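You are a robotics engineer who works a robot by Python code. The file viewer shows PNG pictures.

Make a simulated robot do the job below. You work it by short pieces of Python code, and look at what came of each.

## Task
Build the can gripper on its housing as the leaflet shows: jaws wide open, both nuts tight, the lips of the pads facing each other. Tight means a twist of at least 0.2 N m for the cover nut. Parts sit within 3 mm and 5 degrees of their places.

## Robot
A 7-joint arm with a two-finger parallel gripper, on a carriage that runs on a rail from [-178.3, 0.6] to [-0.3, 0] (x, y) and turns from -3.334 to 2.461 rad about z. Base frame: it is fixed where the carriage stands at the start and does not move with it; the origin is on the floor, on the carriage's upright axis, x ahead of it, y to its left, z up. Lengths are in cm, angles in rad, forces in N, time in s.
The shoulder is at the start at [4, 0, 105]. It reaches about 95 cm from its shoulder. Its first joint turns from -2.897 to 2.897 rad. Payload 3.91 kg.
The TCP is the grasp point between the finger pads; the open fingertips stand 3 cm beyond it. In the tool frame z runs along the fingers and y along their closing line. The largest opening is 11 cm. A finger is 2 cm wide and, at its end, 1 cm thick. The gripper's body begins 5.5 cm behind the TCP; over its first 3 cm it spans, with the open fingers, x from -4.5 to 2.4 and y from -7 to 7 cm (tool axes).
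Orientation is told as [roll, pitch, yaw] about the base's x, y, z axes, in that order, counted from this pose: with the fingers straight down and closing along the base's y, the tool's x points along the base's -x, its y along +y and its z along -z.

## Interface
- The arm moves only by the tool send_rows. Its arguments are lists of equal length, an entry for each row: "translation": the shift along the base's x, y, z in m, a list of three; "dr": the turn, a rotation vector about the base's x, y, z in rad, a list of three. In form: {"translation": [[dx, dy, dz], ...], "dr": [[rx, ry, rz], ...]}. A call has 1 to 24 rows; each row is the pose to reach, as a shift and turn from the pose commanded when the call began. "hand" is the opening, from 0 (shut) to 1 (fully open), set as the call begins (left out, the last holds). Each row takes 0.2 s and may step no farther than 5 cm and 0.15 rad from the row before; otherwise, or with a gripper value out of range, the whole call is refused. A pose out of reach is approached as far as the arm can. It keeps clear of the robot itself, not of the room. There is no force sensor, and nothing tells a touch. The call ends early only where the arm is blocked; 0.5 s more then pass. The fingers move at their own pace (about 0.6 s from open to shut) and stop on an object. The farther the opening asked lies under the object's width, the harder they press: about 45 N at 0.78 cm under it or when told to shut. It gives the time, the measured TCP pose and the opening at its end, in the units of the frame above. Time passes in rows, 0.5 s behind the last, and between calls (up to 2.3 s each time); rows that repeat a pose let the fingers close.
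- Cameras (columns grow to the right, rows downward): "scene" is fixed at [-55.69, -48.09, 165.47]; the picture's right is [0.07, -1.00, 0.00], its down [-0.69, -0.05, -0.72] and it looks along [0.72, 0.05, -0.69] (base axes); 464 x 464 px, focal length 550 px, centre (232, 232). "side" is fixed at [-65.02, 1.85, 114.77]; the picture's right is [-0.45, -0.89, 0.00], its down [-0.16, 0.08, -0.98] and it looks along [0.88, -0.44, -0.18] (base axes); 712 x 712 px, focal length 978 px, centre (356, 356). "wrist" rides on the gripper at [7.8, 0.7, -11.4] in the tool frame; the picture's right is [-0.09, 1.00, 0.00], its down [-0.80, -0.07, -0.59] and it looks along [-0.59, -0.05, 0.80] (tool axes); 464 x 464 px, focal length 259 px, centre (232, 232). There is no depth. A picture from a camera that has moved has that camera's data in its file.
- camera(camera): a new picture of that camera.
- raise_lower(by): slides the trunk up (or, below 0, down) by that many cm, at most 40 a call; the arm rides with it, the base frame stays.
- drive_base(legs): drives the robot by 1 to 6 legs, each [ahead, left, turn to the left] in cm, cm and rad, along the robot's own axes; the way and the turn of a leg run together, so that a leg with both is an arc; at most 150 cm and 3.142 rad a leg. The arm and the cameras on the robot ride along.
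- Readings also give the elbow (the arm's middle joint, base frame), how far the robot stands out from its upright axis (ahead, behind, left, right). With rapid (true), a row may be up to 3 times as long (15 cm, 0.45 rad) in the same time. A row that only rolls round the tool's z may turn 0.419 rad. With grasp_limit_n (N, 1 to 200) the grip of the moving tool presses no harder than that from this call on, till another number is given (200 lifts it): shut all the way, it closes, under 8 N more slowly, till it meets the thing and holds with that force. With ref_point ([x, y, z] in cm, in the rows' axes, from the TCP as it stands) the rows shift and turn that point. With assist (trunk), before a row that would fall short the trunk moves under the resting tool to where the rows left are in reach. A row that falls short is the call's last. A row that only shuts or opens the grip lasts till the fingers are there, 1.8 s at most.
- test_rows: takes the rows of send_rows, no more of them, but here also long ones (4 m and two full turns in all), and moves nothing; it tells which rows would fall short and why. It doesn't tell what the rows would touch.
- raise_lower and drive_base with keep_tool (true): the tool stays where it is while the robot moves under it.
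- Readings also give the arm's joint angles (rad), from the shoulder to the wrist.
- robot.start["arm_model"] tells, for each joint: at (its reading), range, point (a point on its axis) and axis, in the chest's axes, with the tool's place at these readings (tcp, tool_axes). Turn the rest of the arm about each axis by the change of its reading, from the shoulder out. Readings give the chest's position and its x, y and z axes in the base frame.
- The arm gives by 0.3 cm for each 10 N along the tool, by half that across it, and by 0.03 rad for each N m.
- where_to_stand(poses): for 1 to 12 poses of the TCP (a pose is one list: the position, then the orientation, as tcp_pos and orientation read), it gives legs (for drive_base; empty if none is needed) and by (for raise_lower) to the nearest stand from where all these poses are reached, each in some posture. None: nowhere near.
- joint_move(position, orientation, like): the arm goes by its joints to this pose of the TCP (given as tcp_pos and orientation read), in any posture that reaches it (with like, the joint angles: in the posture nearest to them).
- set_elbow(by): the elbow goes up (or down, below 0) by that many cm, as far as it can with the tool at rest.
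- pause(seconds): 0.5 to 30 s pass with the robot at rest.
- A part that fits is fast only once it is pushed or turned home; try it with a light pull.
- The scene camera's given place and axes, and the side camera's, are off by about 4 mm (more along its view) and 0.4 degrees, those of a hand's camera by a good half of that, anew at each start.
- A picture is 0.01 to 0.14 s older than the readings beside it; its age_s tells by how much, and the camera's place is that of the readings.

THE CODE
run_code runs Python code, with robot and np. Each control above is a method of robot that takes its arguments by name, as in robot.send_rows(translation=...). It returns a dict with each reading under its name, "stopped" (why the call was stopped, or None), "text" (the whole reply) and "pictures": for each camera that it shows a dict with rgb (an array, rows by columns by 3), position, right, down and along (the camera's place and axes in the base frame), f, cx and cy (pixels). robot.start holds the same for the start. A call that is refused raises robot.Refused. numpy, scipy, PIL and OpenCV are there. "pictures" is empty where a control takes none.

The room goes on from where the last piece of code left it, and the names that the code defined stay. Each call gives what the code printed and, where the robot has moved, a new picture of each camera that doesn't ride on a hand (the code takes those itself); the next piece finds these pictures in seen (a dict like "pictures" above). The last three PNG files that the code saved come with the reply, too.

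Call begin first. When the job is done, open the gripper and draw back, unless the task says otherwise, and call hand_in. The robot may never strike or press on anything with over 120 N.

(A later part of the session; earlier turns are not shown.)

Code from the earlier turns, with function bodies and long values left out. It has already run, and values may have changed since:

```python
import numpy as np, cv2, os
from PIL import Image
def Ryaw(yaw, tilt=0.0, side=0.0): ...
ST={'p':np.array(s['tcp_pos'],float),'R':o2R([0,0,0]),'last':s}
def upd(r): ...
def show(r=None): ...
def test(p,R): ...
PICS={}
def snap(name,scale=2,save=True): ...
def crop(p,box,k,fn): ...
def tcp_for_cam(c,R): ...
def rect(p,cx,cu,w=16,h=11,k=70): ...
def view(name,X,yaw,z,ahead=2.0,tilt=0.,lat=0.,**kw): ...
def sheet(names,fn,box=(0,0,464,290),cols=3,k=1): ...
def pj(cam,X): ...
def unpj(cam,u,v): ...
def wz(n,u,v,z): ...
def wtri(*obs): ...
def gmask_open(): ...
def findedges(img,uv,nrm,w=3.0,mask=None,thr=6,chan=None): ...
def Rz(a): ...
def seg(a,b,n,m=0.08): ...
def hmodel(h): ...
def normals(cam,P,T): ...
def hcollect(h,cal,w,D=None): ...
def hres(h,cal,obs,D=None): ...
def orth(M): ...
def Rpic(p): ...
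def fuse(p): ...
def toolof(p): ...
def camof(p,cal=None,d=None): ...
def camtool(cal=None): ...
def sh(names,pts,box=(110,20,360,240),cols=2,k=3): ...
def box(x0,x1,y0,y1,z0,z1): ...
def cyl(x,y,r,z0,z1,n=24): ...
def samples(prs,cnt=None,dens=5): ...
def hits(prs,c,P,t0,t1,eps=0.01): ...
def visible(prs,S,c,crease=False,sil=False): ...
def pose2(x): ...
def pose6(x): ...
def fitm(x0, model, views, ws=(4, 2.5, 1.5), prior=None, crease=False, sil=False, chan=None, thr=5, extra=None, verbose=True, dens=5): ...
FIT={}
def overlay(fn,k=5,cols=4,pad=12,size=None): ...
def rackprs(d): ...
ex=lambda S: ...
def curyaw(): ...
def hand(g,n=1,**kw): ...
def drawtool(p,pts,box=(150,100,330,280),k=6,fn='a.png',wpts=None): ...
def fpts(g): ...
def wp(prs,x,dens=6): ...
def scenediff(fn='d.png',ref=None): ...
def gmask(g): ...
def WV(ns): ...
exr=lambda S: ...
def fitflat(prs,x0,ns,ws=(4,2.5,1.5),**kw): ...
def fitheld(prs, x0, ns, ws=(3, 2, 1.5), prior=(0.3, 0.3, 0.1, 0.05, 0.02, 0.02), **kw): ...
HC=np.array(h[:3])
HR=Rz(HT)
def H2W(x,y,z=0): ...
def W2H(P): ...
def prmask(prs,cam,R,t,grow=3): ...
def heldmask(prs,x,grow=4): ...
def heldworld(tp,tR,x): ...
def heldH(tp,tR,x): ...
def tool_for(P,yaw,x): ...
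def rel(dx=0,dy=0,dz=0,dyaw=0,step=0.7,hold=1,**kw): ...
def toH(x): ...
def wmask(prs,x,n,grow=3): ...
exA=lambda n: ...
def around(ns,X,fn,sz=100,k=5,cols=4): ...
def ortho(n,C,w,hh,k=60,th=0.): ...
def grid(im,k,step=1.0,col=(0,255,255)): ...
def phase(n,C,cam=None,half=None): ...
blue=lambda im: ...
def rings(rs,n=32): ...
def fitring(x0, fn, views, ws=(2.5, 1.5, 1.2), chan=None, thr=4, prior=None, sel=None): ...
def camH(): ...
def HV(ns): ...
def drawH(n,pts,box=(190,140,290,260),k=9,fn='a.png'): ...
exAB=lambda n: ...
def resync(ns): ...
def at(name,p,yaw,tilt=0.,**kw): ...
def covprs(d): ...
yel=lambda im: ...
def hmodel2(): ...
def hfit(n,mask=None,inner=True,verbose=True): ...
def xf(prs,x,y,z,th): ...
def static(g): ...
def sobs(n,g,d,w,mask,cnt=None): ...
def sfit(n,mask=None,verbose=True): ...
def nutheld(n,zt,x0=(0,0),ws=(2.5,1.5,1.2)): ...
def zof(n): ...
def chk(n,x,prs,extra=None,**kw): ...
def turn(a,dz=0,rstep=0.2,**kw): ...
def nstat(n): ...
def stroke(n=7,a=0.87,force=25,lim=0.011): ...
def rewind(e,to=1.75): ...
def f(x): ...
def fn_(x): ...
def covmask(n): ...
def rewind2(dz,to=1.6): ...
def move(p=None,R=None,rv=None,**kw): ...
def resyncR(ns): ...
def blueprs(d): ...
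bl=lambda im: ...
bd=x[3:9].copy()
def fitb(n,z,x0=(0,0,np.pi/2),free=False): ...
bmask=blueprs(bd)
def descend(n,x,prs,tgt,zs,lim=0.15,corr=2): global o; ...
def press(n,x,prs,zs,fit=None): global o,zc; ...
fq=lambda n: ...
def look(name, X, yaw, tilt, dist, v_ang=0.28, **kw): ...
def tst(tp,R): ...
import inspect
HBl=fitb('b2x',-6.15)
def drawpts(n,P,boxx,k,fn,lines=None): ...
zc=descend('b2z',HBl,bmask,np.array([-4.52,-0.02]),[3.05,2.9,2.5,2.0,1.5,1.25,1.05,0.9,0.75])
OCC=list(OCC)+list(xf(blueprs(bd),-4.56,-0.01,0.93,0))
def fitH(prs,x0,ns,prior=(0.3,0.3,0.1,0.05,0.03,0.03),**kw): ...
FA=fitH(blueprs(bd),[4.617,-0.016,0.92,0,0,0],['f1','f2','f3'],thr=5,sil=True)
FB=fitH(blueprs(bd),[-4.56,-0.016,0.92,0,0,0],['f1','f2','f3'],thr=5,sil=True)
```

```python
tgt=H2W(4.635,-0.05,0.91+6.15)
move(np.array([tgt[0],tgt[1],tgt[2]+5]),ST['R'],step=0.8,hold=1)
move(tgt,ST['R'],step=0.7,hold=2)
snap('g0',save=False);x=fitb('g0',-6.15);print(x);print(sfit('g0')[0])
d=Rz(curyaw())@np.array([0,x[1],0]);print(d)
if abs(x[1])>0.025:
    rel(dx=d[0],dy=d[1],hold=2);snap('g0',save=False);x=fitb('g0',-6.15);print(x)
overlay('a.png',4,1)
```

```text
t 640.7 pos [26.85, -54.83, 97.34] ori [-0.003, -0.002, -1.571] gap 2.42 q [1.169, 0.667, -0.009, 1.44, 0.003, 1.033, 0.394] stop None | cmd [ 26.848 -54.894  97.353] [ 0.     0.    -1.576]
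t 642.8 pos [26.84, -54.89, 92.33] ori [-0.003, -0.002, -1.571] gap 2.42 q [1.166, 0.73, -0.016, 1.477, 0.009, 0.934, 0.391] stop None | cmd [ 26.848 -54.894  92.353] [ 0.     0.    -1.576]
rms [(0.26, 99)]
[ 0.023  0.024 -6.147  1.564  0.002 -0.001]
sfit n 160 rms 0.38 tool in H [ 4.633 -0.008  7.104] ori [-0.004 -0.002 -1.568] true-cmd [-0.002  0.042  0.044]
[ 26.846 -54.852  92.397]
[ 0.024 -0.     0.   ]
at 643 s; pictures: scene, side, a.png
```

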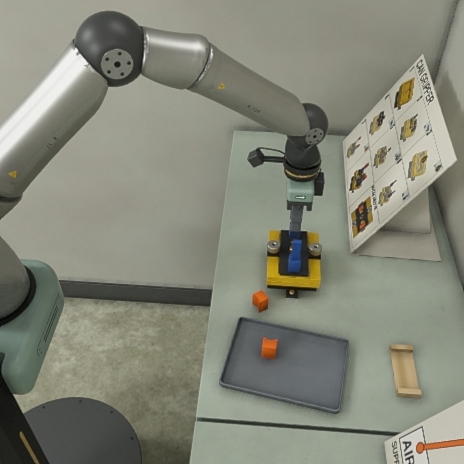

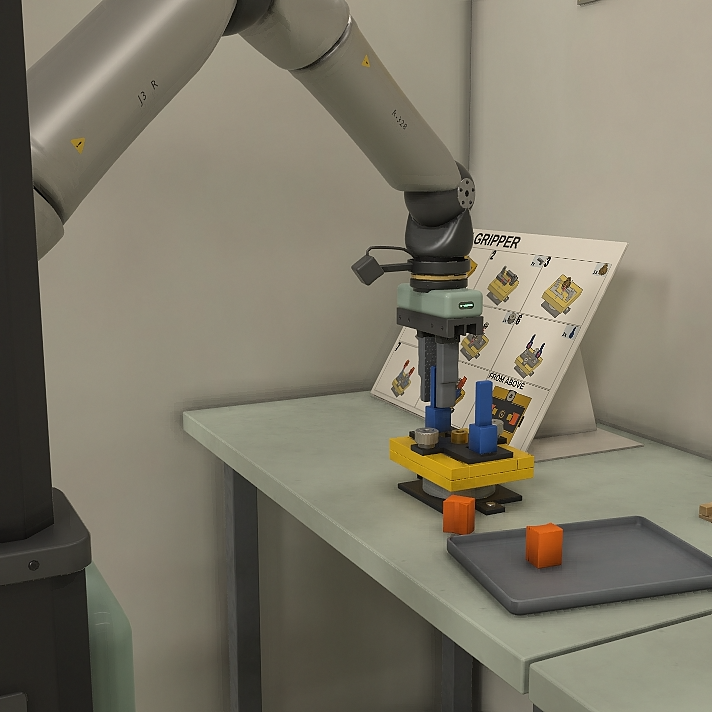

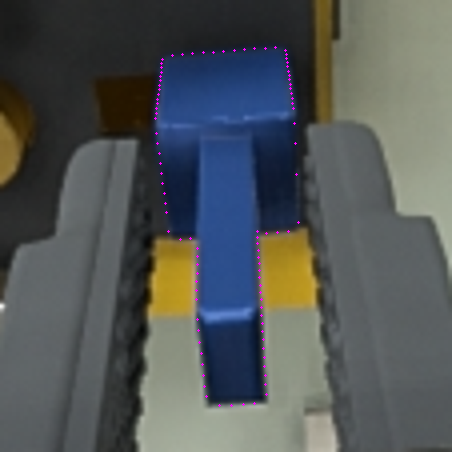

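```python
hand(0,n=6,grasp_limit_n=20)
snap('g0',save=False);HBl=fitb('g0',-6.15);print(HBl);o=chk('g0',HBl,bmask);zc=o[2]
z0=zc
press('g0',HBl,bmask,[z0+0.08,z0+0.15,z0+0.2],fq)
press('g0',HBl,bmask,[z0-0.1,z0],fq)
```

```text
t 645.2 pos [26.84, -54.89, 92.33] ori [-0.003, -0.002, -1.571] gap 0.74 q [1.166, 0.73, -0.014, 1.477, 0.009, 0.932, 0.391] stop None | cmd [ 26.848 -54.894  92.353] [ 0.     0.    -1.576]
rms [(0.29, 41)]
[ 0.017 -0.009 -6.147  1.564 -0.    -0.   ]
sfit n 159 rms 0.34 tool in H [ 4.635 -0.012  7.104] ori [-0.003 -0.002 -1.568] true-cmd [-0.     0.038  0.044]
  held in H [ 4.609 -0.04   0.957 -0.002  0.003 -0.004]
zc 1.04 [ 4.628 -0.081  0.978 -0.001  0.003 -0.004] true-cmd [ 0.02  -0.013 -0.015] None [ 0.011 -0.009 -6.132  1.562]
zc 1.11 [ 4.63  -0.083  1.019  0.     0.002 -0.005] true-cmd [ 0.014 -0.021 -0.043] None [ 0.01  -0.008 -6.13   1.562]
zc 1.16 [ 4.631 -0.084  1.024 -0.002  0.002 -0.005] true-cmd [ 0.018 -0.011 -0.089] None [ 0.01  -0.008 -6.13   1.562]
zc 0.86 [ 4.635 -0.083  0.998 -0.001  0.003 -0.005] true-cmd [ 0.023 -0.011  0.185] None [ 0.012 -0.01  -6.134  1.561]
zc 0.96 [ 4.634 -0.081  0.987 -0.002  0.002 -0.004] true-cmd [ 0.017 -0.004  0.074] None [ 0.012 -0.009 -6.132  1.562]
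at 649 s; pictures: scene, side
```

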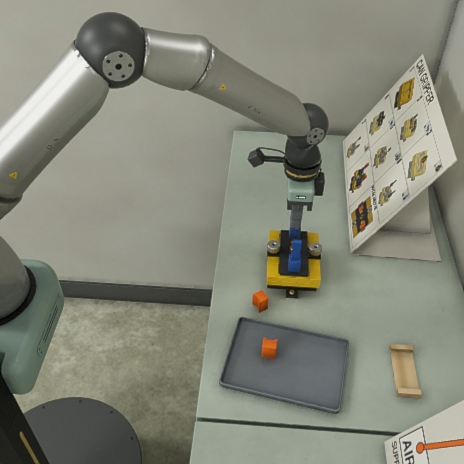

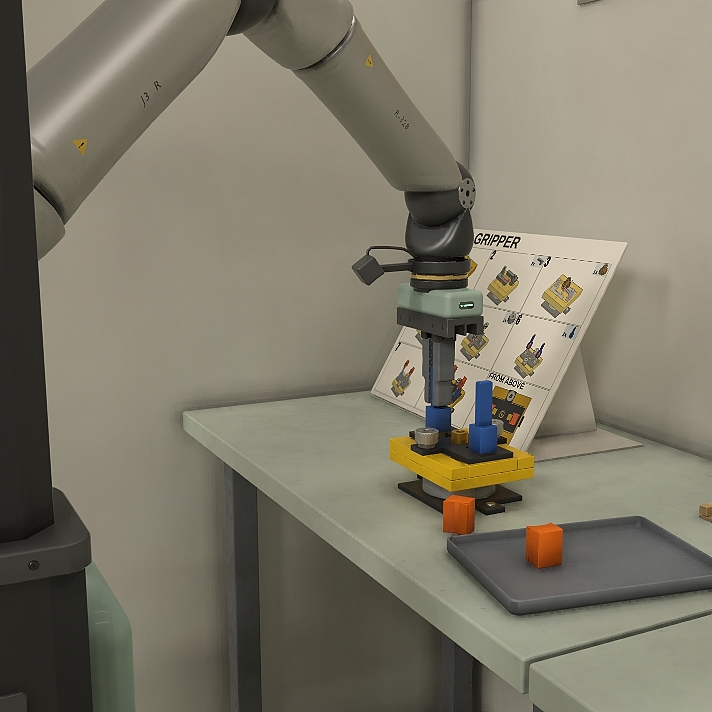

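```python
rel(dz=0.03,verbose=False)
hand(0.22,n=5)
rel(dz=8,step=0.8,hold=0)
hand(0.5,n=4)
move(np.array([14,-48,100.5]),ST['R'],step=2,hold=1);snap('p0',save=False)
move(np.array([10,-48,97]),ST['R'],step=1.5,hold=1);snap('p1',save=False)
move(np.array([5,-48,94]),ST['R'],step=1.5,hold=1);snap('p2',save=False)
move(np.array([2,-44,92]),ST['R'],step=1.5,hold=1);snap('p3',save=False)
sheet(['p0','p1','p2','p3'],'a.png',(0,0,464,464),4,1)
```

```text
t 651.1 pos [26.84, -54.9, 92.43] ori [-0.001, -0.002, -1.573] gap 2.42 q [1.187, 0.731, 0.016, 1.475, -0.017, 0.934, 0.408] stop None | cmd [ 26.848 -54.894  92.383] [ 0.     0.    -1.576]
t 653.5 pos [26.85, -54.94, 100.44] ori [-0.001, -0.002, -1.573] gap 2.42 q [1.18, 0.635, 0.007, 1.403, -0.007, 1.101, 0.401] stop None | cmd [ 26.848 -54.894 100.383] [ 0.     0.    -1.576]
t 654.7 pos [26.86, -54.95, 100.43] ori [-0.001, -0.002, -1.573] gap 5.52 q [1.18, 0.635, 0.007, 1.403, -0.007, 1.101, 0.401] stop None | cmd [ 26.848 -54.894 100.383] [ 0.     0.    -1.576]
t 657.0 pos [14.0, -47.96, 100.54] ori [-0.001, -0.002, -1.573] gap 5.52 q [1.332, 0.382, -0.042, 1.824, 0.017, 0.934, 0.194] stop None | cmd [ 14.  -48.  100.5] [ 0.     0.    -1.576]
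t 658.2 pos [10.12, -48.04, 96.91] ori [-0.002, -0.002, -1.571] gap 5.52 q [1.396, 0.421, -0.061, 1.88, 0.031, 0.841, 0.101] stop None | cmd [ 10. -48.  97.] [ 0.     0.    -1.576]
t 659.3 pos [4.87, -48.04, 93.97] ori [-0.002, -0.002, -1.571] gap 5.52 q [1.515, 0.463, -0.045, 1.915, 0.028, 0.764, -0.002] stop None | cmd [  5. -48.  94.] [ 0.     0.    -1.576]
t 660.7 pos [1.9, -44.01, 92.09] ori [-0.002, -0.002, -1.571] gap 5.52 q [1.569, 0.421, -0.058, 2.063, 0.037, 0.656, -0.077] stop None | cmd [  2. -44.  92.] [ 0.     0.    -1.576]
at 661 s; pictures: scene, side, a.png
```

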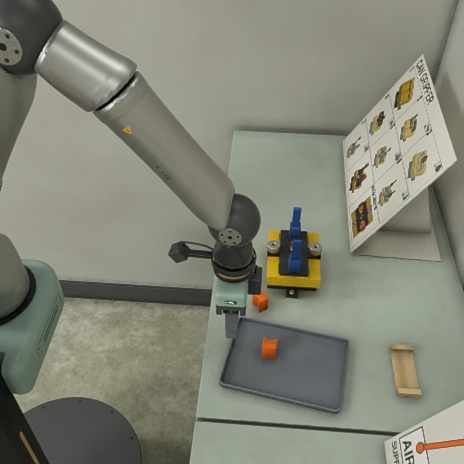

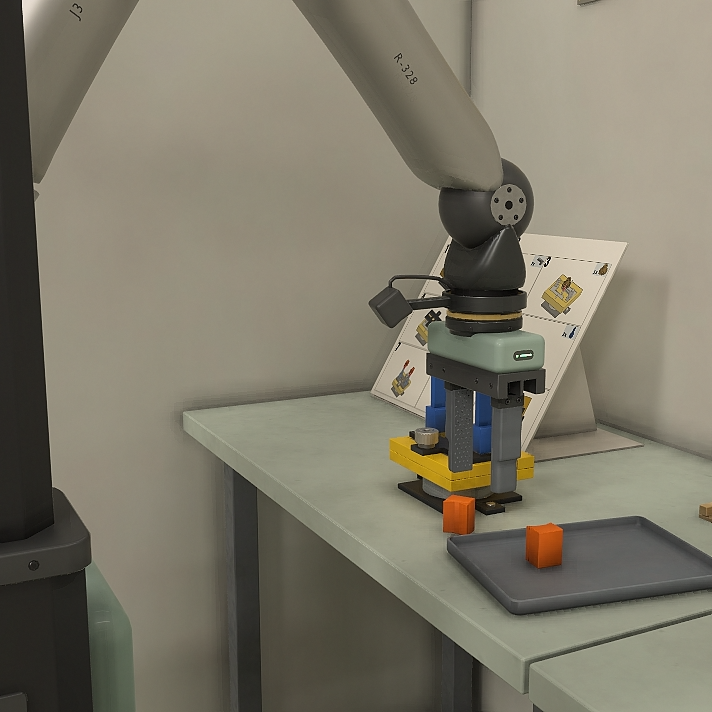

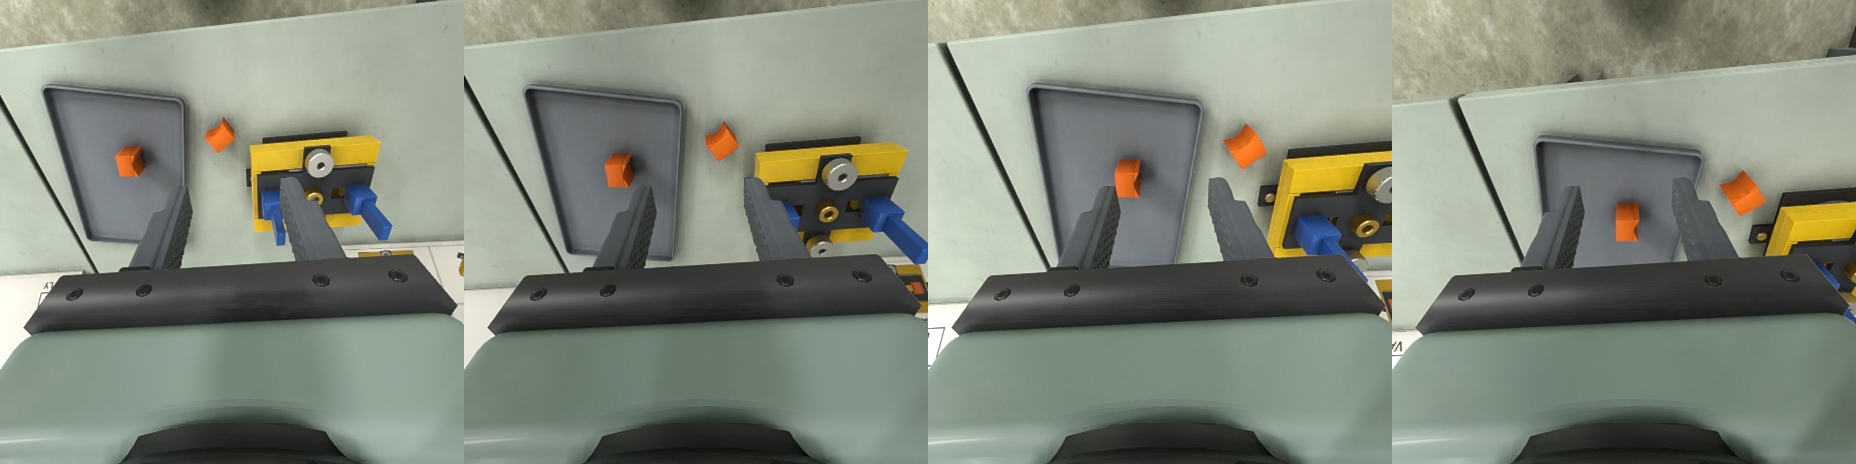

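```python
move(np.array([3,-48,93]),Ryaw(-1.575,0),step=1.5,hold=0,hand=0.6)
at('p4',np.array([3,-51,89.5]),-1.575,step=1.2)
at('p5',np.array([3,-50.6,90]),-0.78,step=1.2,rstep=0.12)
at('p6',np.array([2,-50.6,89.5]),0.0,step=1.2,rstep=0.12)
at('p7',np.array([7,-45,91]),-0.78,step=1.2,rstep=0.12)
at('p8',np.array([11,-47,91]),-0.78,step=1.2,rstep=0.12)
A2=around(['p2','p3','p4','p5','p6','p0'],np.array([1.7,-50.6,82]),'a.png',sz=70,k=8,cols=3)
A1=around(['p0','p2','p3','p4','p7','p8'],np.array([12.5,-48.7,82]),'b.png',sz=70,k=8,cols=3)
```

```text
t 661.8 pos [2.93, -48.03, 93.02] ori [-0.002, -0.002, -1.574] gap 6.63 q [1.543, 0.48, -0.061, 1.92, 0.038, 0.74, -0.052] stop None | cmd [  3. -48.  93.] [ 0.     0.    -1.575]
t 662.9 pos [2.89, -50.99, 89.49] ori [0.0, -0.002, -1.573] gap 6.63 q [1.545, 0.6, -0.059, 1.829, 0.049, 0.714, -0.058] stop None | cmd [  3.  -51.   89.5] [ 0.     0.    -1.575]
t 664.7 pos [3.08, -50.53, 89.95] ori [-0.002, 0.0, -0.78] gap 6.63 q [1.71, 0.585, 0.154, 1.845, -0.131, 0.717, -0.705] stop None | cmd [  3.  -50.6  90. ] [ 0.    0.   -0.78]
t 666.5 pos [1.84, -50.51, 89.47] ori [-0.003, 0.001, 0.003] gap 6.63 q [1.868, 0.614, 0.33, 1.845, -0.283, 0.726, -1.382] stop None | cmd [  2.  -50.6  89.5] [0. 0. 0.]
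t 668.4 pos [7.02, -45.01, 91.0] ori [0.0, -0.004, -0.78] gap 6.63 q [1.656, 0.464, 0.182, 2.032, -0.133, 0.654, -0.609] stop None | cmd [  7. -45.  91.] [-0.   -0.   -0.78]
t 669.6 pos [10.97, -47.02, 91.04] ori [0.0, -0.004, -0.78] gap 6.63 q [1.569, 0.511, 0.178, 1.948, -0.136, 0.691, -0.531] stop None | cmd [ 11. -47.  91.] [ 0.    0.   -0.78]
at 670 s; pictures: scene, side, a.png, b.png
```

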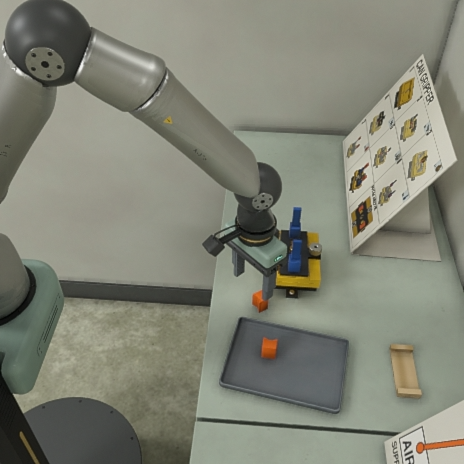

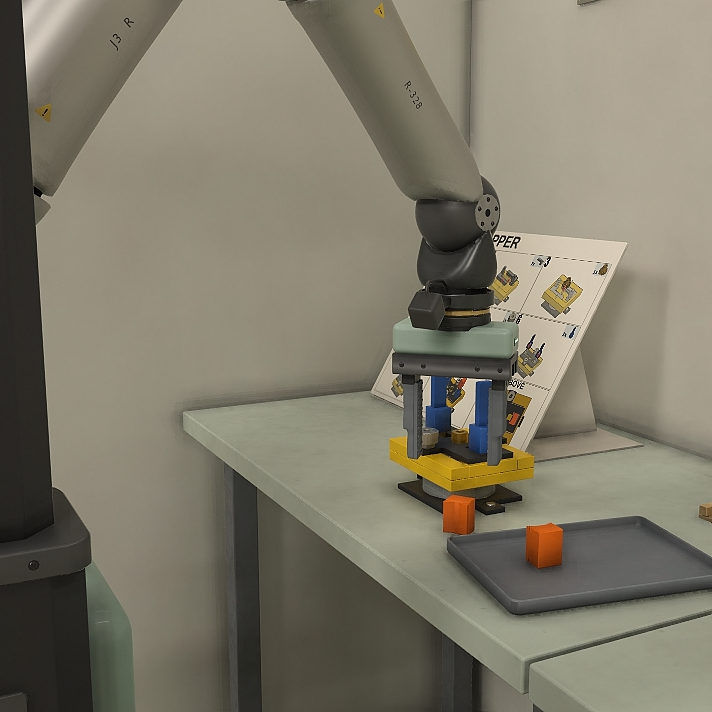

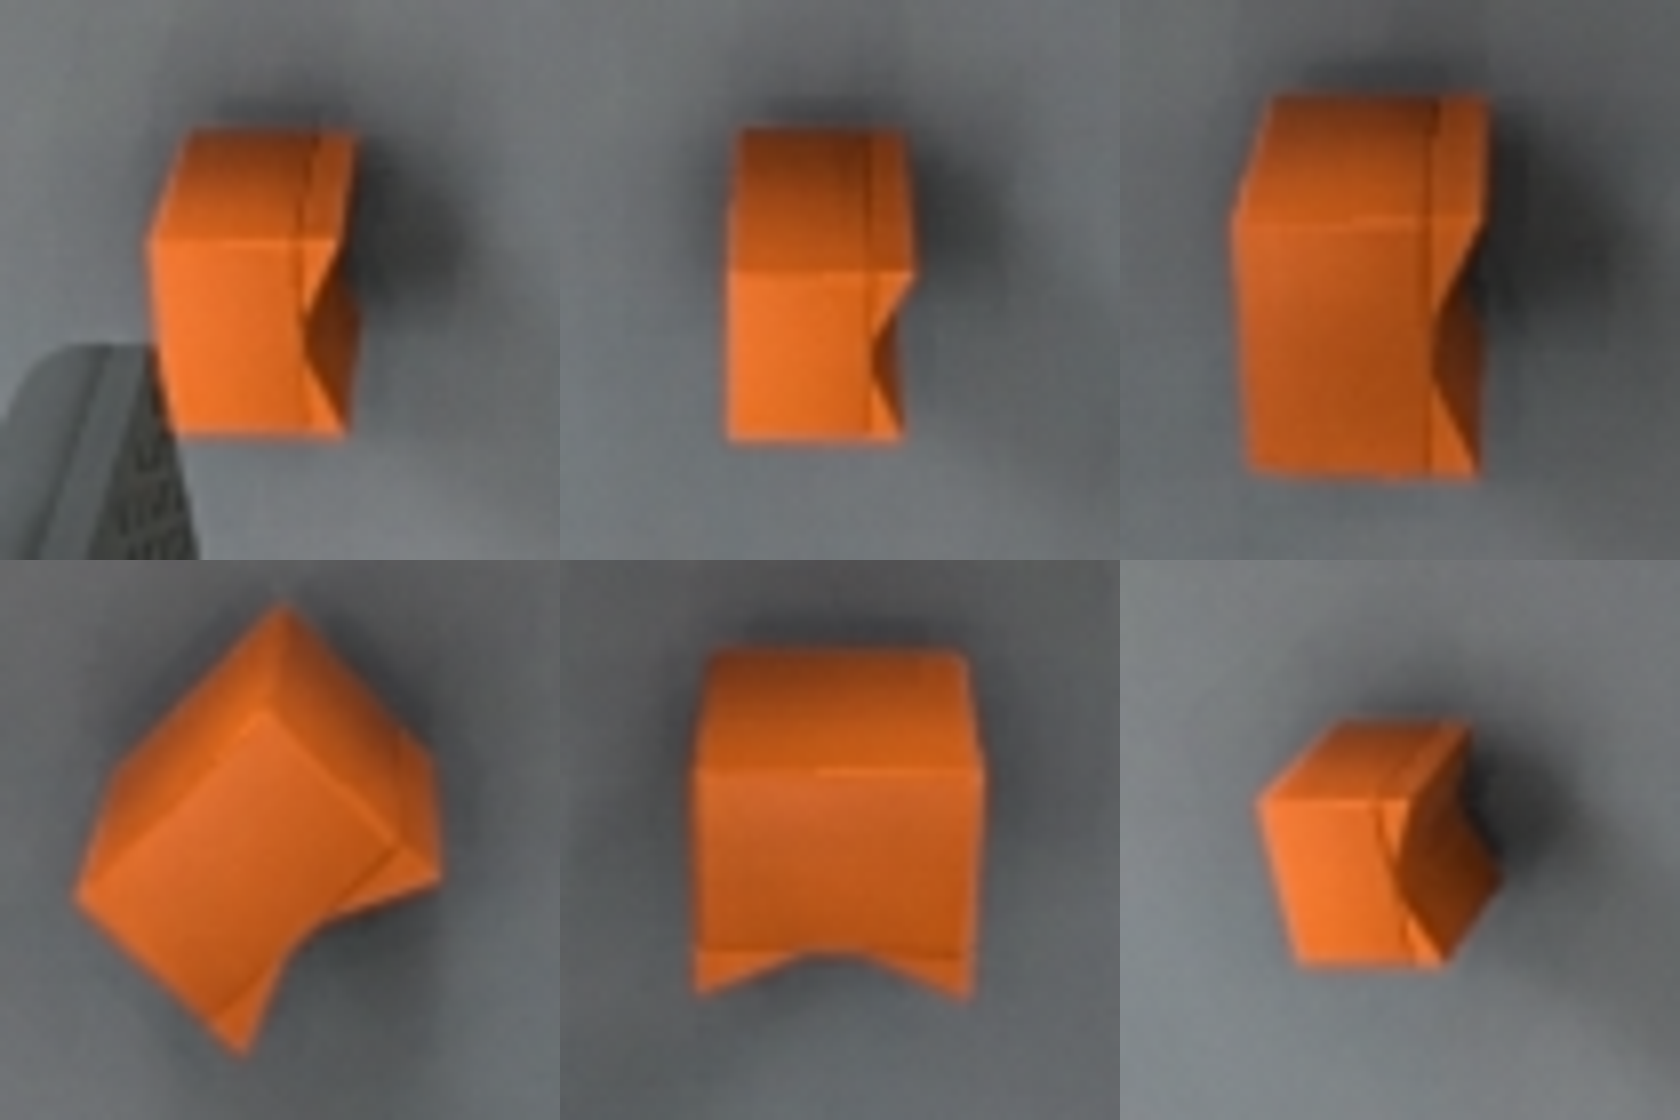

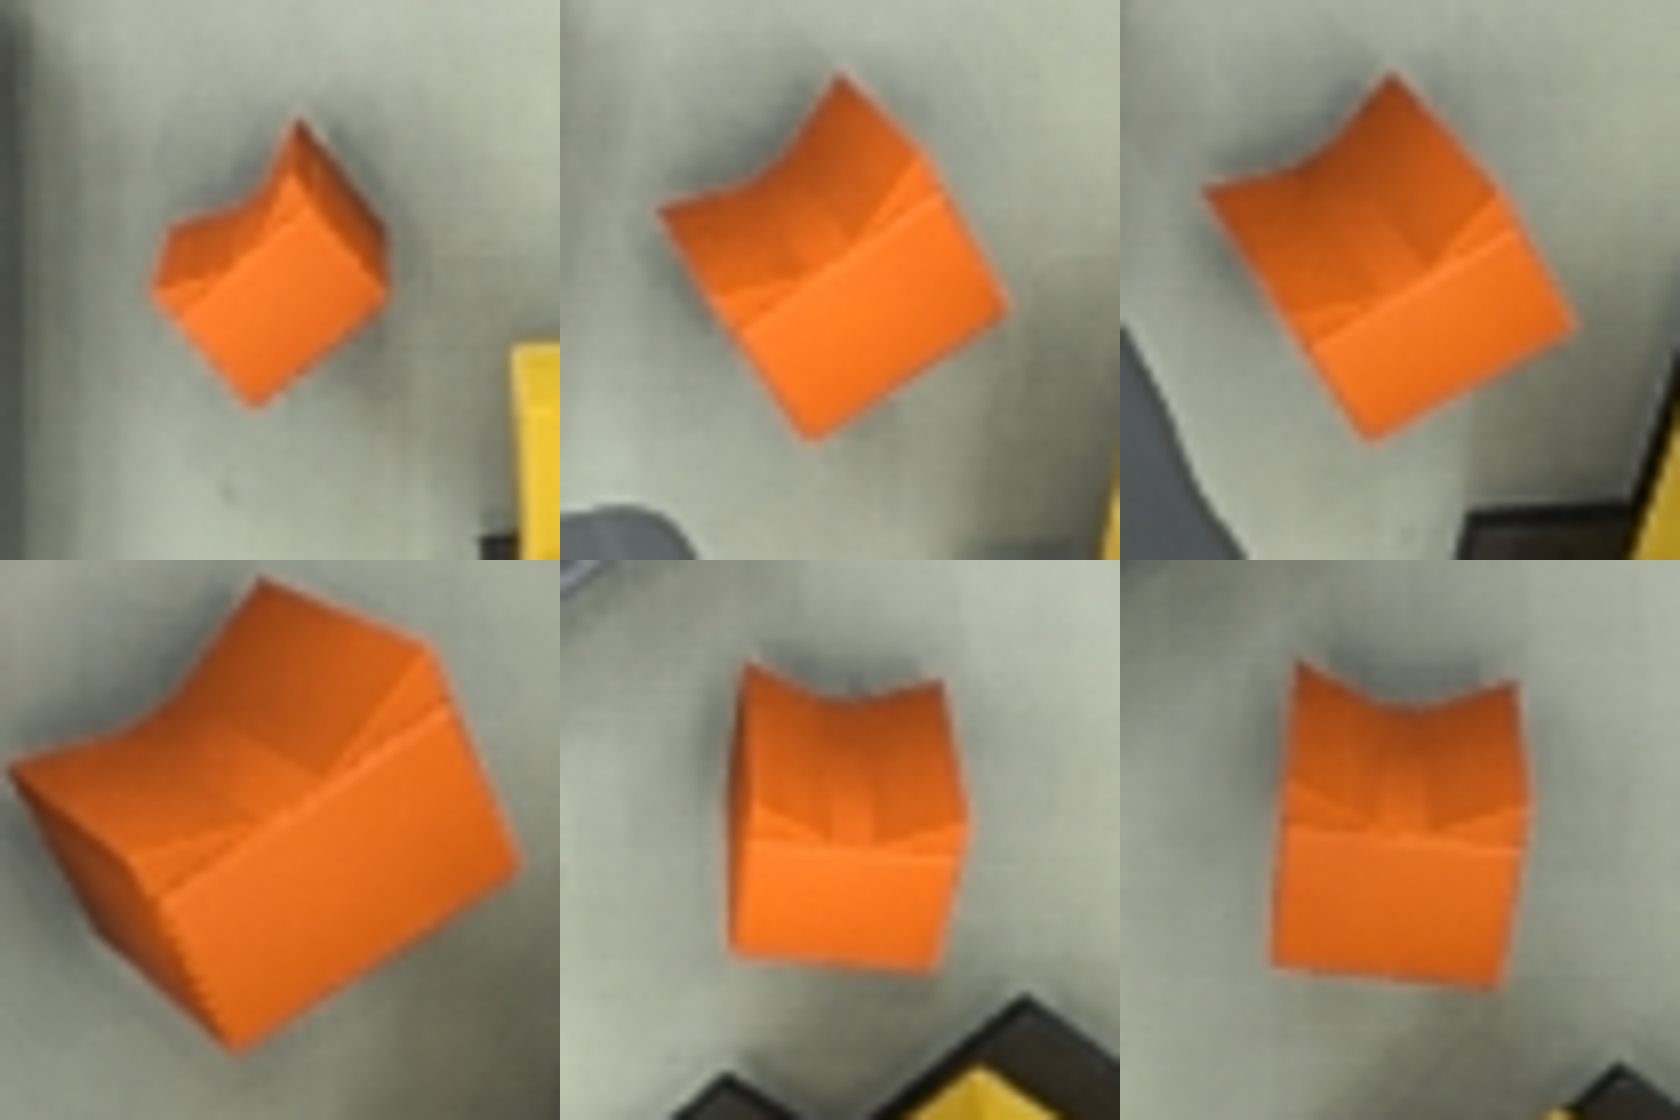

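```python
print('pad2 top back +y',wtri(A2(148,240),A2(728,272),A2(1231,224),A2(265,708),A2(984,772)))
print('pad2 top back -y',wtri(A2(728,438),A2(1248,470),A2(76,895),A2(693,770),A2(1297,965)))
print('pad2 top lip +y',wtri(A2(340,240),A2(916,272),A2(1484,218),A2(443,880),A2(970,1000)))
print('pad2 top lip -y',wtri(A2(348,437),A2(906,440),A2(1480,480),A2(242,1057),A2(696,997)))
print('pad2 bot back +y',wtri(A2(192,130),A2(738,128),A2(1272,96),A2(285,602),A2(965,653)))
print('pad1 top back R',wtri(A1(388,296),A1(1010,310),A1(1578,322),A1(522,866),A1(935,973),A1(1500,992)))
print('pad1 top back L',wtri(A1(255,411),A1(810,444),A1(1370,444),A1(238,1057),A1(733,953),A1(1270,966)))
print('pad1 bot lip R',wtri(A1(298,118),A1(840,72),A1(1390,72),A1(262,577),A1(943,682),A1(1517,682)))
print('pad1 bot lip L',wtri(A1(658,210),A1(1202,190),A1(8,768),A1(747,660),A1(1298,660)))
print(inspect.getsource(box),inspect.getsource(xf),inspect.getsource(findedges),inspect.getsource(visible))
```

```text
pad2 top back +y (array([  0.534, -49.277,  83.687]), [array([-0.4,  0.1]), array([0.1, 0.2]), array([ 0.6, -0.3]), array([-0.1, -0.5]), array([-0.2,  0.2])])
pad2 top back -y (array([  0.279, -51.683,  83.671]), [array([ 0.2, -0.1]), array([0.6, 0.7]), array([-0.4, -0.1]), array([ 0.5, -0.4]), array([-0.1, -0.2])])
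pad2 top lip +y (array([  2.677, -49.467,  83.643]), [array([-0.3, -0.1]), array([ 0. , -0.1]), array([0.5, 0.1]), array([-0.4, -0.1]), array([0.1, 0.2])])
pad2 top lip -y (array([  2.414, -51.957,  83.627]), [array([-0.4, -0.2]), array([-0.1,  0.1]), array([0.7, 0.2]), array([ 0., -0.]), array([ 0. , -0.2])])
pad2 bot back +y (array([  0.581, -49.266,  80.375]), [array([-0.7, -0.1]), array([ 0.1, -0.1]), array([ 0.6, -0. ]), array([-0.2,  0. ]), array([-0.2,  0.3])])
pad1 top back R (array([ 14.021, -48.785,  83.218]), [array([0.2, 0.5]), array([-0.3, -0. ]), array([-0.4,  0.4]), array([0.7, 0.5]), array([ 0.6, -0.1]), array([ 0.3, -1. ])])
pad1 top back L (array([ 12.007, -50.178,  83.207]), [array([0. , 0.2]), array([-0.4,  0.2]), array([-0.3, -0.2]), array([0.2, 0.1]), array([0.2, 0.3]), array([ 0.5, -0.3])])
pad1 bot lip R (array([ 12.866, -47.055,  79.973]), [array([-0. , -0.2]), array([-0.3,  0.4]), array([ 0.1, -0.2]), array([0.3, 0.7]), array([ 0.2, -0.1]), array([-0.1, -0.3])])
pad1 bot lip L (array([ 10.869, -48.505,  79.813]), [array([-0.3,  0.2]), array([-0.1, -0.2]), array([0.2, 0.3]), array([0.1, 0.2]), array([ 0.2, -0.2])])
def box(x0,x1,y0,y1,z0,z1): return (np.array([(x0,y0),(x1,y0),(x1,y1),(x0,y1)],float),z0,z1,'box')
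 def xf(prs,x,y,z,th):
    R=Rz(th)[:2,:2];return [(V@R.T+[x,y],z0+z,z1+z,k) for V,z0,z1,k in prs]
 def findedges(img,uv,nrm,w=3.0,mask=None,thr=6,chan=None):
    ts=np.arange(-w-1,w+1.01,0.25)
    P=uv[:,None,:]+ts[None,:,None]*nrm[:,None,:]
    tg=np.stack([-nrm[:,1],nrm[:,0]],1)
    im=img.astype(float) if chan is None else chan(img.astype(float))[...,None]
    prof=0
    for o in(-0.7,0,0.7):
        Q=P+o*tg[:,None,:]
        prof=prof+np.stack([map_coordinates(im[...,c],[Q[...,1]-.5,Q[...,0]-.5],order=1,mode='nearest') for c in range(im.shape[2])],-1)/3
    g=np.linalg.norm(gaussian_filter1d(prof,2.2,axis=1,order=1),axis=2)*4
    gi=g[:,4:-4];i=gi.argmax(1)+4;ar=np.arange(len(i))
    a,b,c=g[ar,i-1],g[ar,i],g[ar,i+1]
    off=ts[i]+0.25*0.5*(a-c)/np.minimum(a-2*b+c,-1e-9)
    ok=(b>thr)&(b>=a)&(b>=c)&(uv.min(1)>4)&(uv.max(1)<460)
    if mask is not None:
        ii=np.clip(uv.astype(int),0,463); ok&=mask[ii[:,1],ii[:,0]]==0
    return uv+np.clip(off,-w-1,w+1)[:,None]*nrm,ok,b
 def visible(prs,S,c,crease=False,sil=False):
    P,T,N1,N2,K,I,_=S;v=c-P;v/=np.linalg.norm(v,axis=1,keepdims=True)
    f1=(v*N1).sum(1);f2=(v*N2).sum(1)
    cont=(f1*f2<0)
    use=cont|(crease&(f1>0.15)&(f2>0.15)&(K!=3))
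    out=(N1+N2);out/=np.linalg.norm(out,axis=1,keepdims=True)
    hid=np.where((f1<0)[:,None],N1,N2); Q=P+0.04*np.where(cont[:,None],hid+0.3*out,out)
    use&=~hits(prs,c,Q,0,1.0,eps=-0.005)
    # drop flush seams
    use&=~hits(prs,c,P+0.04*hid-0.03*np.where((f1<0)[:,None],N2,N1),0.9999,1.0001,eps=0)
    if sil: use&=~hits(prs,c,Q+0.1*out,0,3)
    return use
at 670 s; pictures: none, as the robot has not moved
```

```python
def padprs(d):
    a,b,h,l,w,hl=d
    return [box(-a,a,-b,b,0,h),(np.array([(a,b-w),(a+l,b),(a,b)]),0,hl,'box'),(np.array([(a,-b),(a+l,-b),(a,-b+w)]),0,hl,'box')]
och=lambda im:(im[...,0]-im[...,2])*0.6+0*im[...,1]
n2=['p0','p1','p3','p4','p5','p6'];n1=['p0','p1','p2','p3','p4','p7','p8']
def mdl(x):
    return padprs(x[8:14]),[pose2([x[0],x[1],x[2],x[3]])]*len(n1)+[pose2([x[4],x[5],x[6],x[7]])]*len(n2)
x0=[12.55,-48.8,80,2.18,1.24,-50.57,80.38,-0.105,0.83,1.22,3.25,0.48,1.0,3.1]
xx=fitm(x0,mdl,WV(n1+n2),ws=(3,2,1.5),sil=True,thr=5,prior=[1,1,0.05,1,1,1,1,1]+[0.3]*6);print(xx,FIT['sd'])
overlay('a.png',5,5)
```

```text
rms [(0.27, 80), (0.36, 81), (0.4, 98), (0.21, 81), (0.4, 80), (0.34, 80), (0.37, 81), (0.43, 79), (0.37, 79), (0.27, 68), (0.49, 87), (0.34, 80), (0.22, 85)]
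[ 12.518 -48.788  79.993   2.157   1.253 -50.563  80.444  -0.102   0.84    1.233   3.242   0.432   0.919   3.269] [0.008 0.009 0.025 0.005 0.008 0.006 0.022 0.004 0.008 0.003 0.025 0.016 0.045 0.04 ]
at 670 s; pictures: none, as the robot has not moved
```

View a.png

```text
The path a.png is not an absolute path, it should start with `/`. Maybe you meant /a.png?
```

```python
overlay('a.png',4,5)
print(Image.open('a.png').size)
im=Image.open('a.png'); 
if im.size[0]>1900: im.resize((1900,int(im.size[1]*1900/im.size[0]))).save('a.png')
```

```text
(1740, 1044)
at 670 s; pictures: a.png
```

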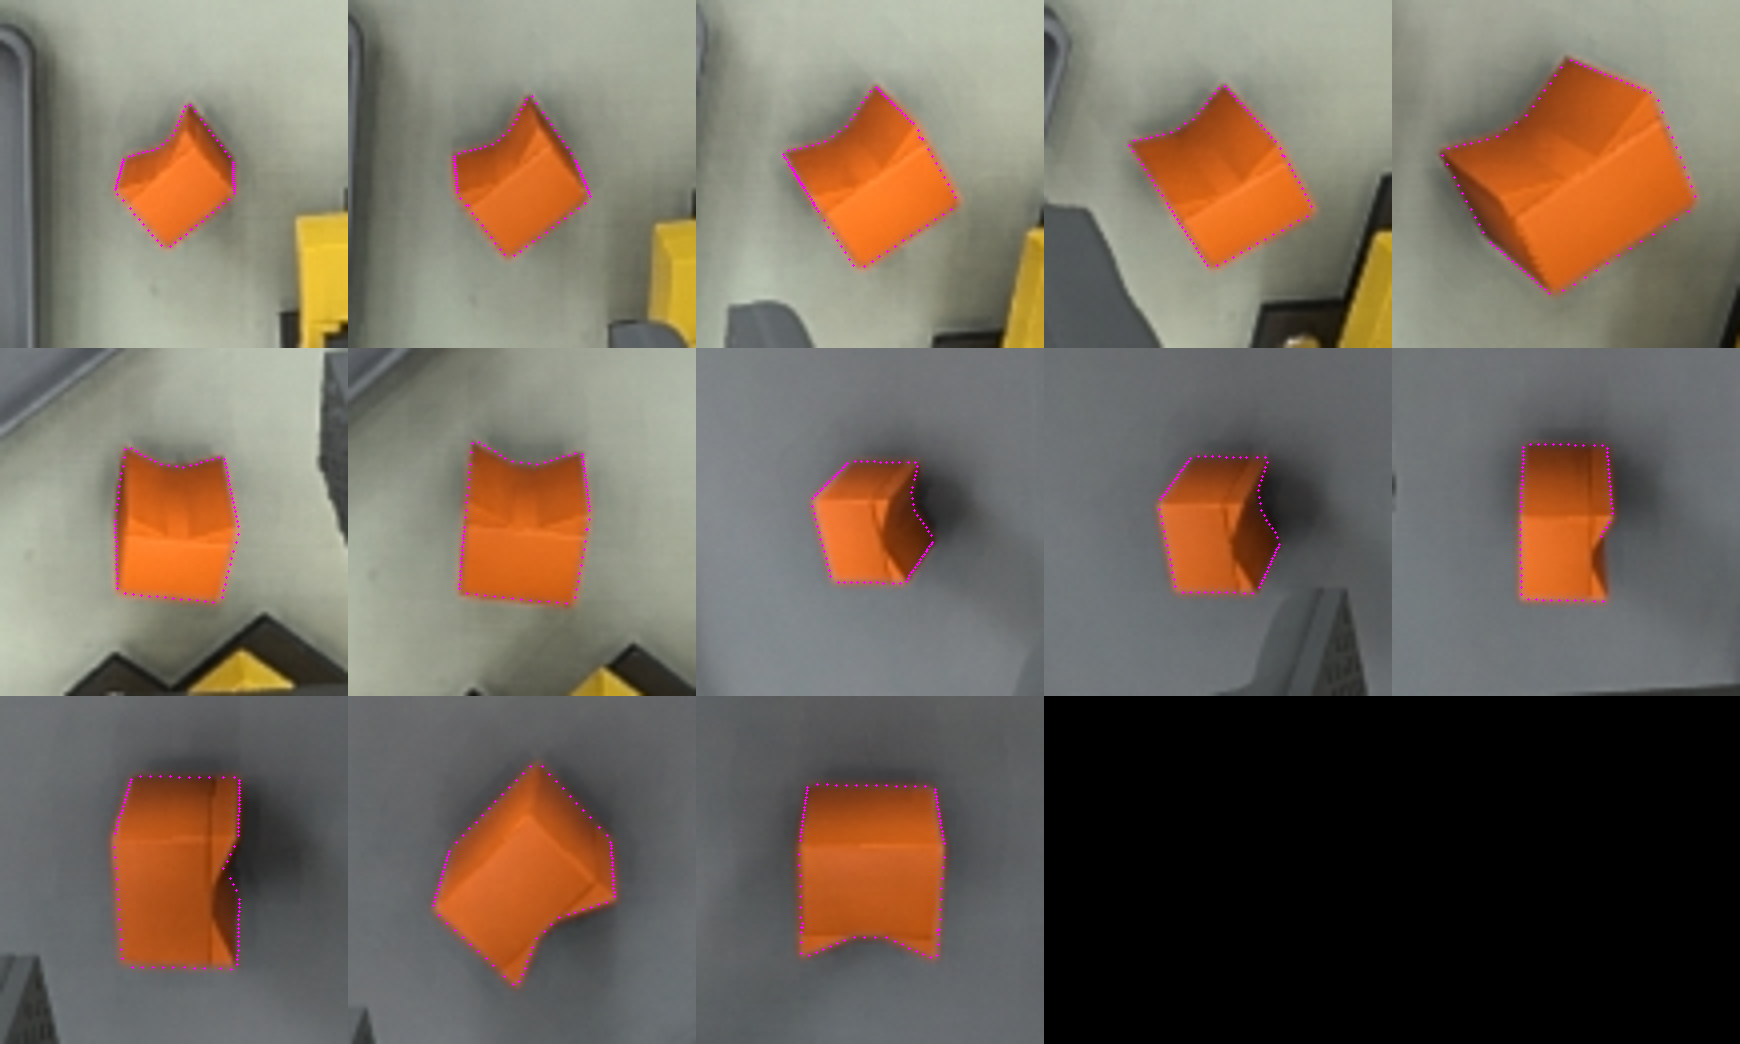

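```python
pdm=[0.84,1.233,3.242,0.44,0.95,3.22];pm=padprs(pdm);P1=xx[:4].copy();P2=xx[4:8].copy()
def fitp(n,z,th=np.pi,x0=(0,0),free=False,verbose=True):
    return fitheld(pm,[x0[0],x0[1],z,th,0,0],[n],thr=5,sil=True,ws=(3,2,1.5),prior=(0.3,0.3,0.03,0.05,0.02 if free else 0.002,0.02 if free else 0.002),verbose=verbose)
move(np.array([P1[0],P1[1],91.]),Ryaw(P1[3]-np.pi,0),step=0.8,hold=3,hand=0.34)
rel(dz=-3.0,step=0.7,hold=2)
snap('q0',save=False);x=fitp('q0',80-zof('q0'));print(x)
crop(PICS['q0'],(82,60,382,360),3,'a.png')
g=ortho('q0',81.3,(4,20,-56,-42),50) if False else None
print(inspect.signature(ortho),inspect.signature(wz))
```

```text
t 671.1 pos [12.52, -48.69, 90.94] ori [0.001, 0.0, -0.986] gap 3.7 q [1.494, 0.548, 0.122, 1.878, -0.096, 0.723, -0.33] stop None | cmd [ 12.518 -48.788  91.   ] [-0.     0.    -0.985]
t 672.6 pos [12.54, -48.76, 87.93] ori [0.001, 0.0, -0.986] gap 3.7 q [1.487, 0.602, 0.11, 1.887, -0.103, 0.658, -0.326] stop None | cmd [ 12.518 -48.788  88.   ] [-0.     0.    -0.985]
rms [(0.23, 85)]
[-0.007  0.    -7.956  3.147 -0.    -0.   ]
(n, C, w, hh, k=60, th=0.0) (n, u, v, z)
at 673 s; pictures: scene, side, a.png
```

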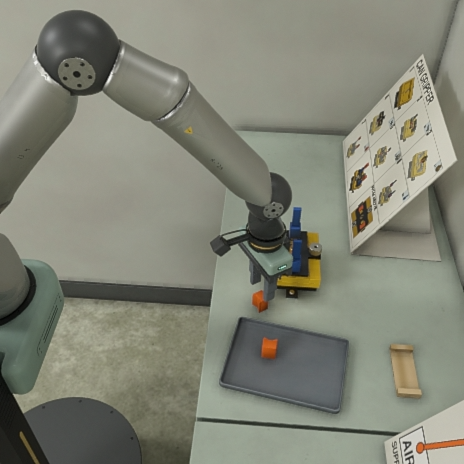

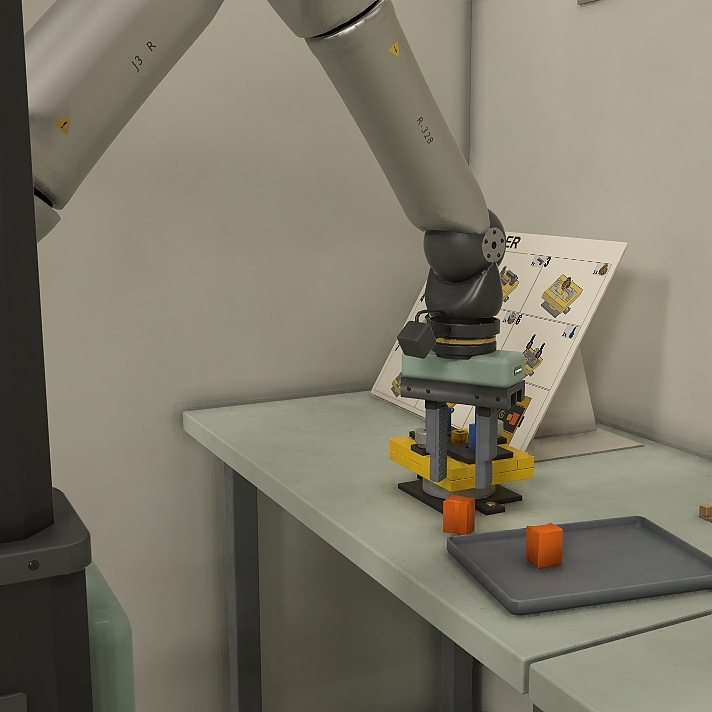

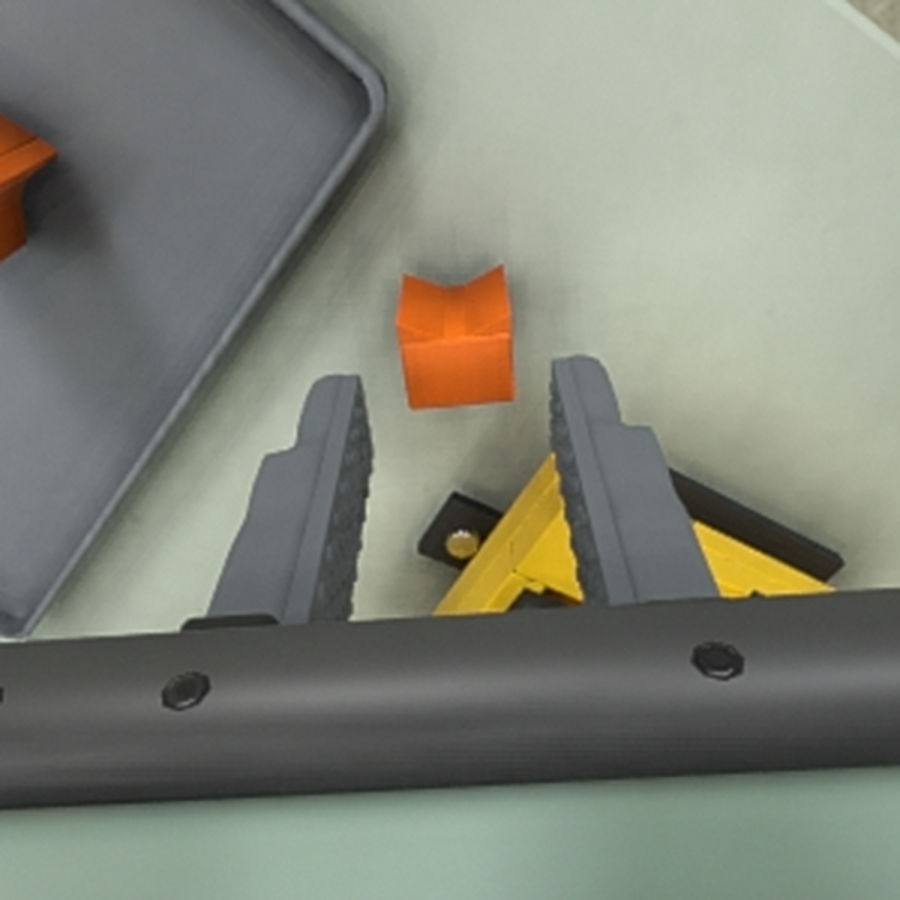

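```python
for z in (80.5,81.5):
    for u,v in[(340,185),(270,290),(190,400)]:
        X=wz('q0',u/3+82,v/3+60,z);print(z,X,Rz(curyaw()).T@(X-ST['p']))
print(Rz(curyaw()).T@(H2W(-4.57,0,8.3)-ST['p']))
rel(dz=-1.8,step=0.5,hold=1)
s=robot.camera(camera='scene')['pictures']['scene']
Image.fromarray(s['rgb']).crop((200,180,340,330)).resize((980,1050),Image.BICUBIC).save('a.png')
```

```text
80.5 [  8.531 -47.096  80.5  ] [-3.615 -2.385 -7.5  ]
80.5 [  7.996 -50.199  80.5  ] [-1.326 -4.548 -7.5  ]
80.5 [  7.172 -54.136  80.5  ] [ 1.497 -7.412 -7.5  ]
81.5 [  8.535 -46.822  81.5  ] [-3.841 -2.231 -6.5  ]
81.5 [  8.028 -49.761  81.5  ] [-1.674 -4.279 -6.5  ]
81.5 [  7.247 -53.489  81.5  ] [ 1.    -6.992 -6.5  ]
[7.843 0.943 5.593]
t 673.7 pos [12.51, -48.83, 86.09] ori [0.001, 0.0, -0.986] gap 3.7 q [1.48, 0.637, 0.103, 1.888, -0.106, 0.621, -0.323] stop None | cmd [ 12.518 -48.788  86.2  ] [-0.     0.    -0.985]
at 674 s; pictures: scene, side, a.png
```

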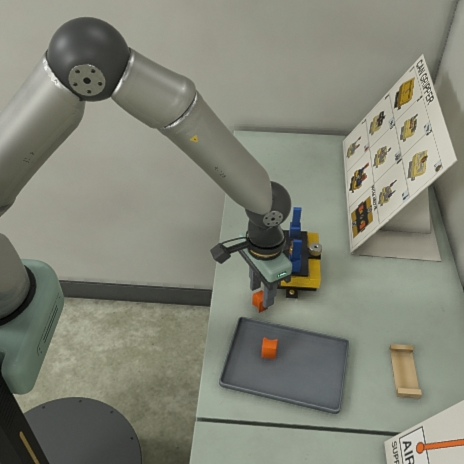

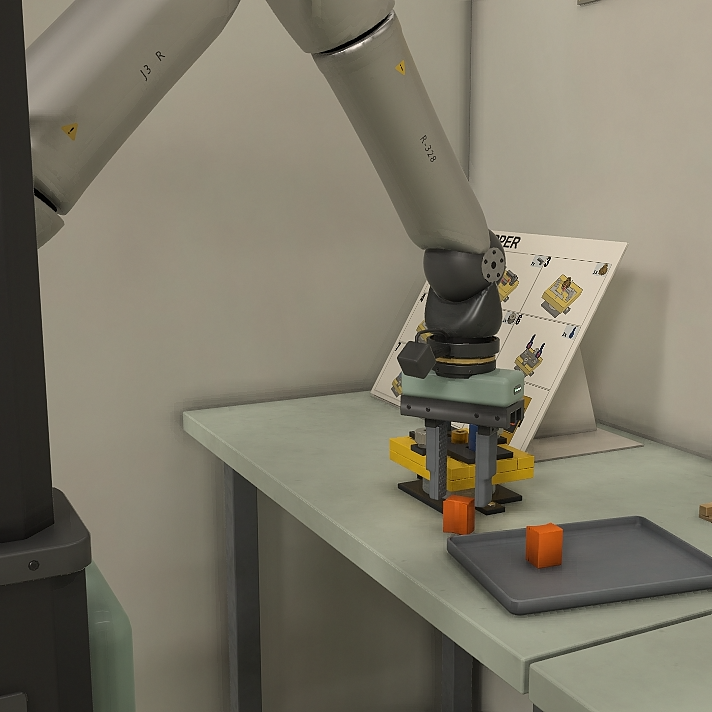

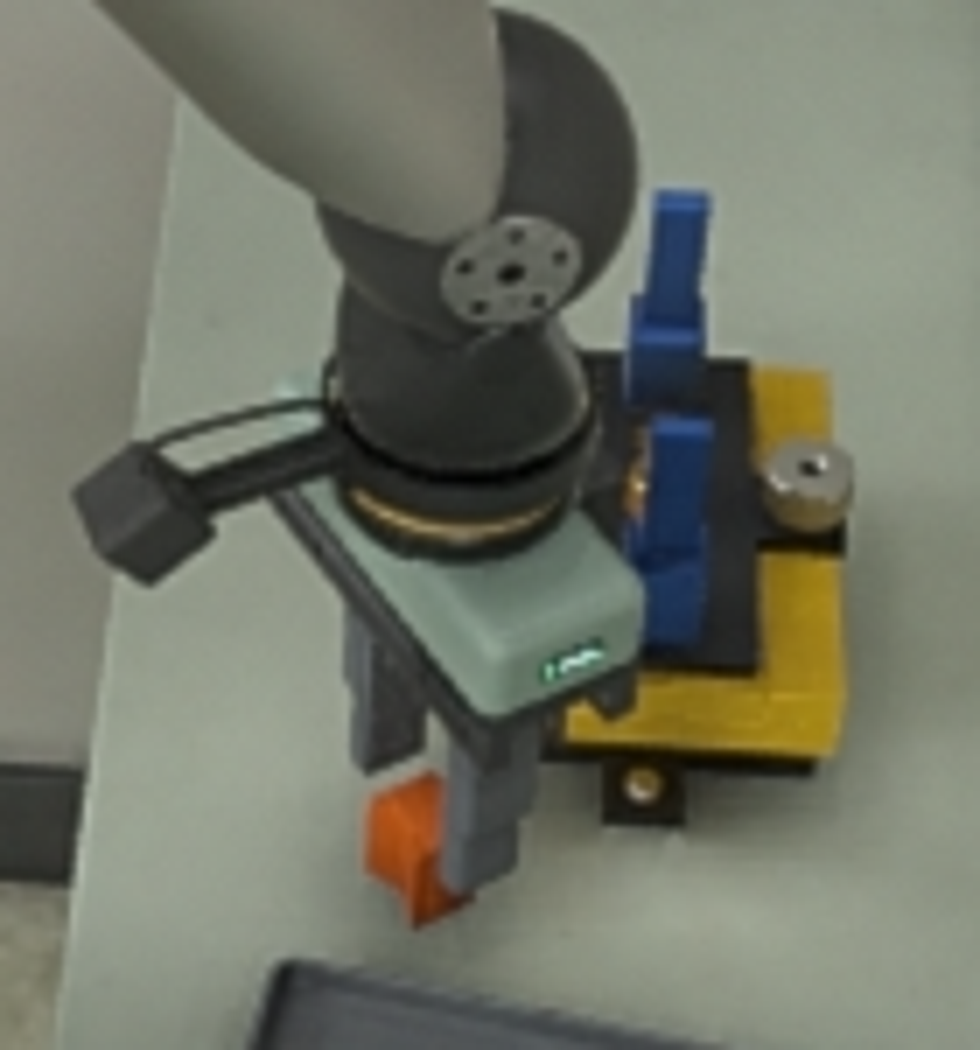

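```python
rel(dz=83.85-ST['p'][2],step=0.4,hold=2)
snap('q1',save=False);x=fitp('q1',80-zof('q1'));print(x)
if np.hypot(x[0],x[1])>0.08:
    d=Rz(curyaw())@np.array([x[0],x[1],0]);rel(dx=d[0],dy=d[1],hold=2)
    snap('q1',save=False);x=fitp('q1',80-zof('q1'));print(x)
hand(0,n=6,grasp_limit_n=40)
snap('q2',save=False);xg=fitp('q2',80-zof('q2'));print(xg)
rel(dz=1.5,step=0.3,hold=0);rel(dz=8,step=1.2,hold=1)
snap('q3',save=False);HP=fitp('q3',xg[2]);print(HP);print(fitp('q3',xg[2],free=True));overlay('b.png',6,1)
sheet(['q1','q2','q3'],'a.png',(152,130,312,290),3,4)
```

```text
t 675.4 pos [12.56, -48.7, 83.78] ori [0.001, 0.002, -0.986] gap 3.7 q [1.471, 0.686, 0.094, 1.888, -0.11, 0.572, -0.319] stop None | cmd [ 12.518 -48.788  83.85 ] [-0.     0.    -0.985]
rms [(0.48, 91)]
[-0.067 -0.067 -3.691  3.146  0.001 -0.001]
t 676.1 pos [12.3, -48.78, 83.95] ori [0.001, 0.0, -0.986] gap 3.7 q [1.475, 0.682, 0.094, 1.89, -0.11, 0.574, -0.321] stop None | cmd [ 12.425 -48.769  83.85 ] [-0.     0.    -0.985]
rms [(0.32, 82)]
[ 0.001  0.015 -3.823  3.149  0.    -0.   ]
t 677.9 pos [12.3, -48.78, 83.9] ori [0.001, 0.0, -0.986] gap 2.46 q [1.475, 0.684, 0.094, 1.89, -0.11, 0.574, -0.321] stop None | cmd [ 12.425 -48.769  83.85 ] [-0.     0.    -0.985]
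rms [(0.18, 33)]
[ 0.052 -0.012 -3.866  3.147 -0.     0.   ]
t 679.2 pos [12.42, -48.67, 85.36] ori [0.001, 0.0, -0.986] gap 2.46 q [1.477, 0.654, 0.098, 1.89, -0.105, 0.602, -0.326] stop None | cmd [ 12.425 -48.769  85.35 ] [-0.     0.    -0.985]
t 681.0 pos [12.33, -48.75, 93.47] ori [0.001, 0.0, -0.986] gap 2.46 q [1.487, 0.503, 0.108, 1.869, -0.075, 0.775, -0.351] stop None | cmd [ 12.425 -48.769  93.35 ] [-0.     0.    -0.985]
rms [(0.3, 33)]
[ 0.056 -0.013 -3.858  3.146 -0.     0.   ]
rms [(0.29, 33)]
[ 0.053 -0.015 -3.862  3.145 -0.002  0.004]
at 681 s; pictures: scene, side, b.png, a.png
```

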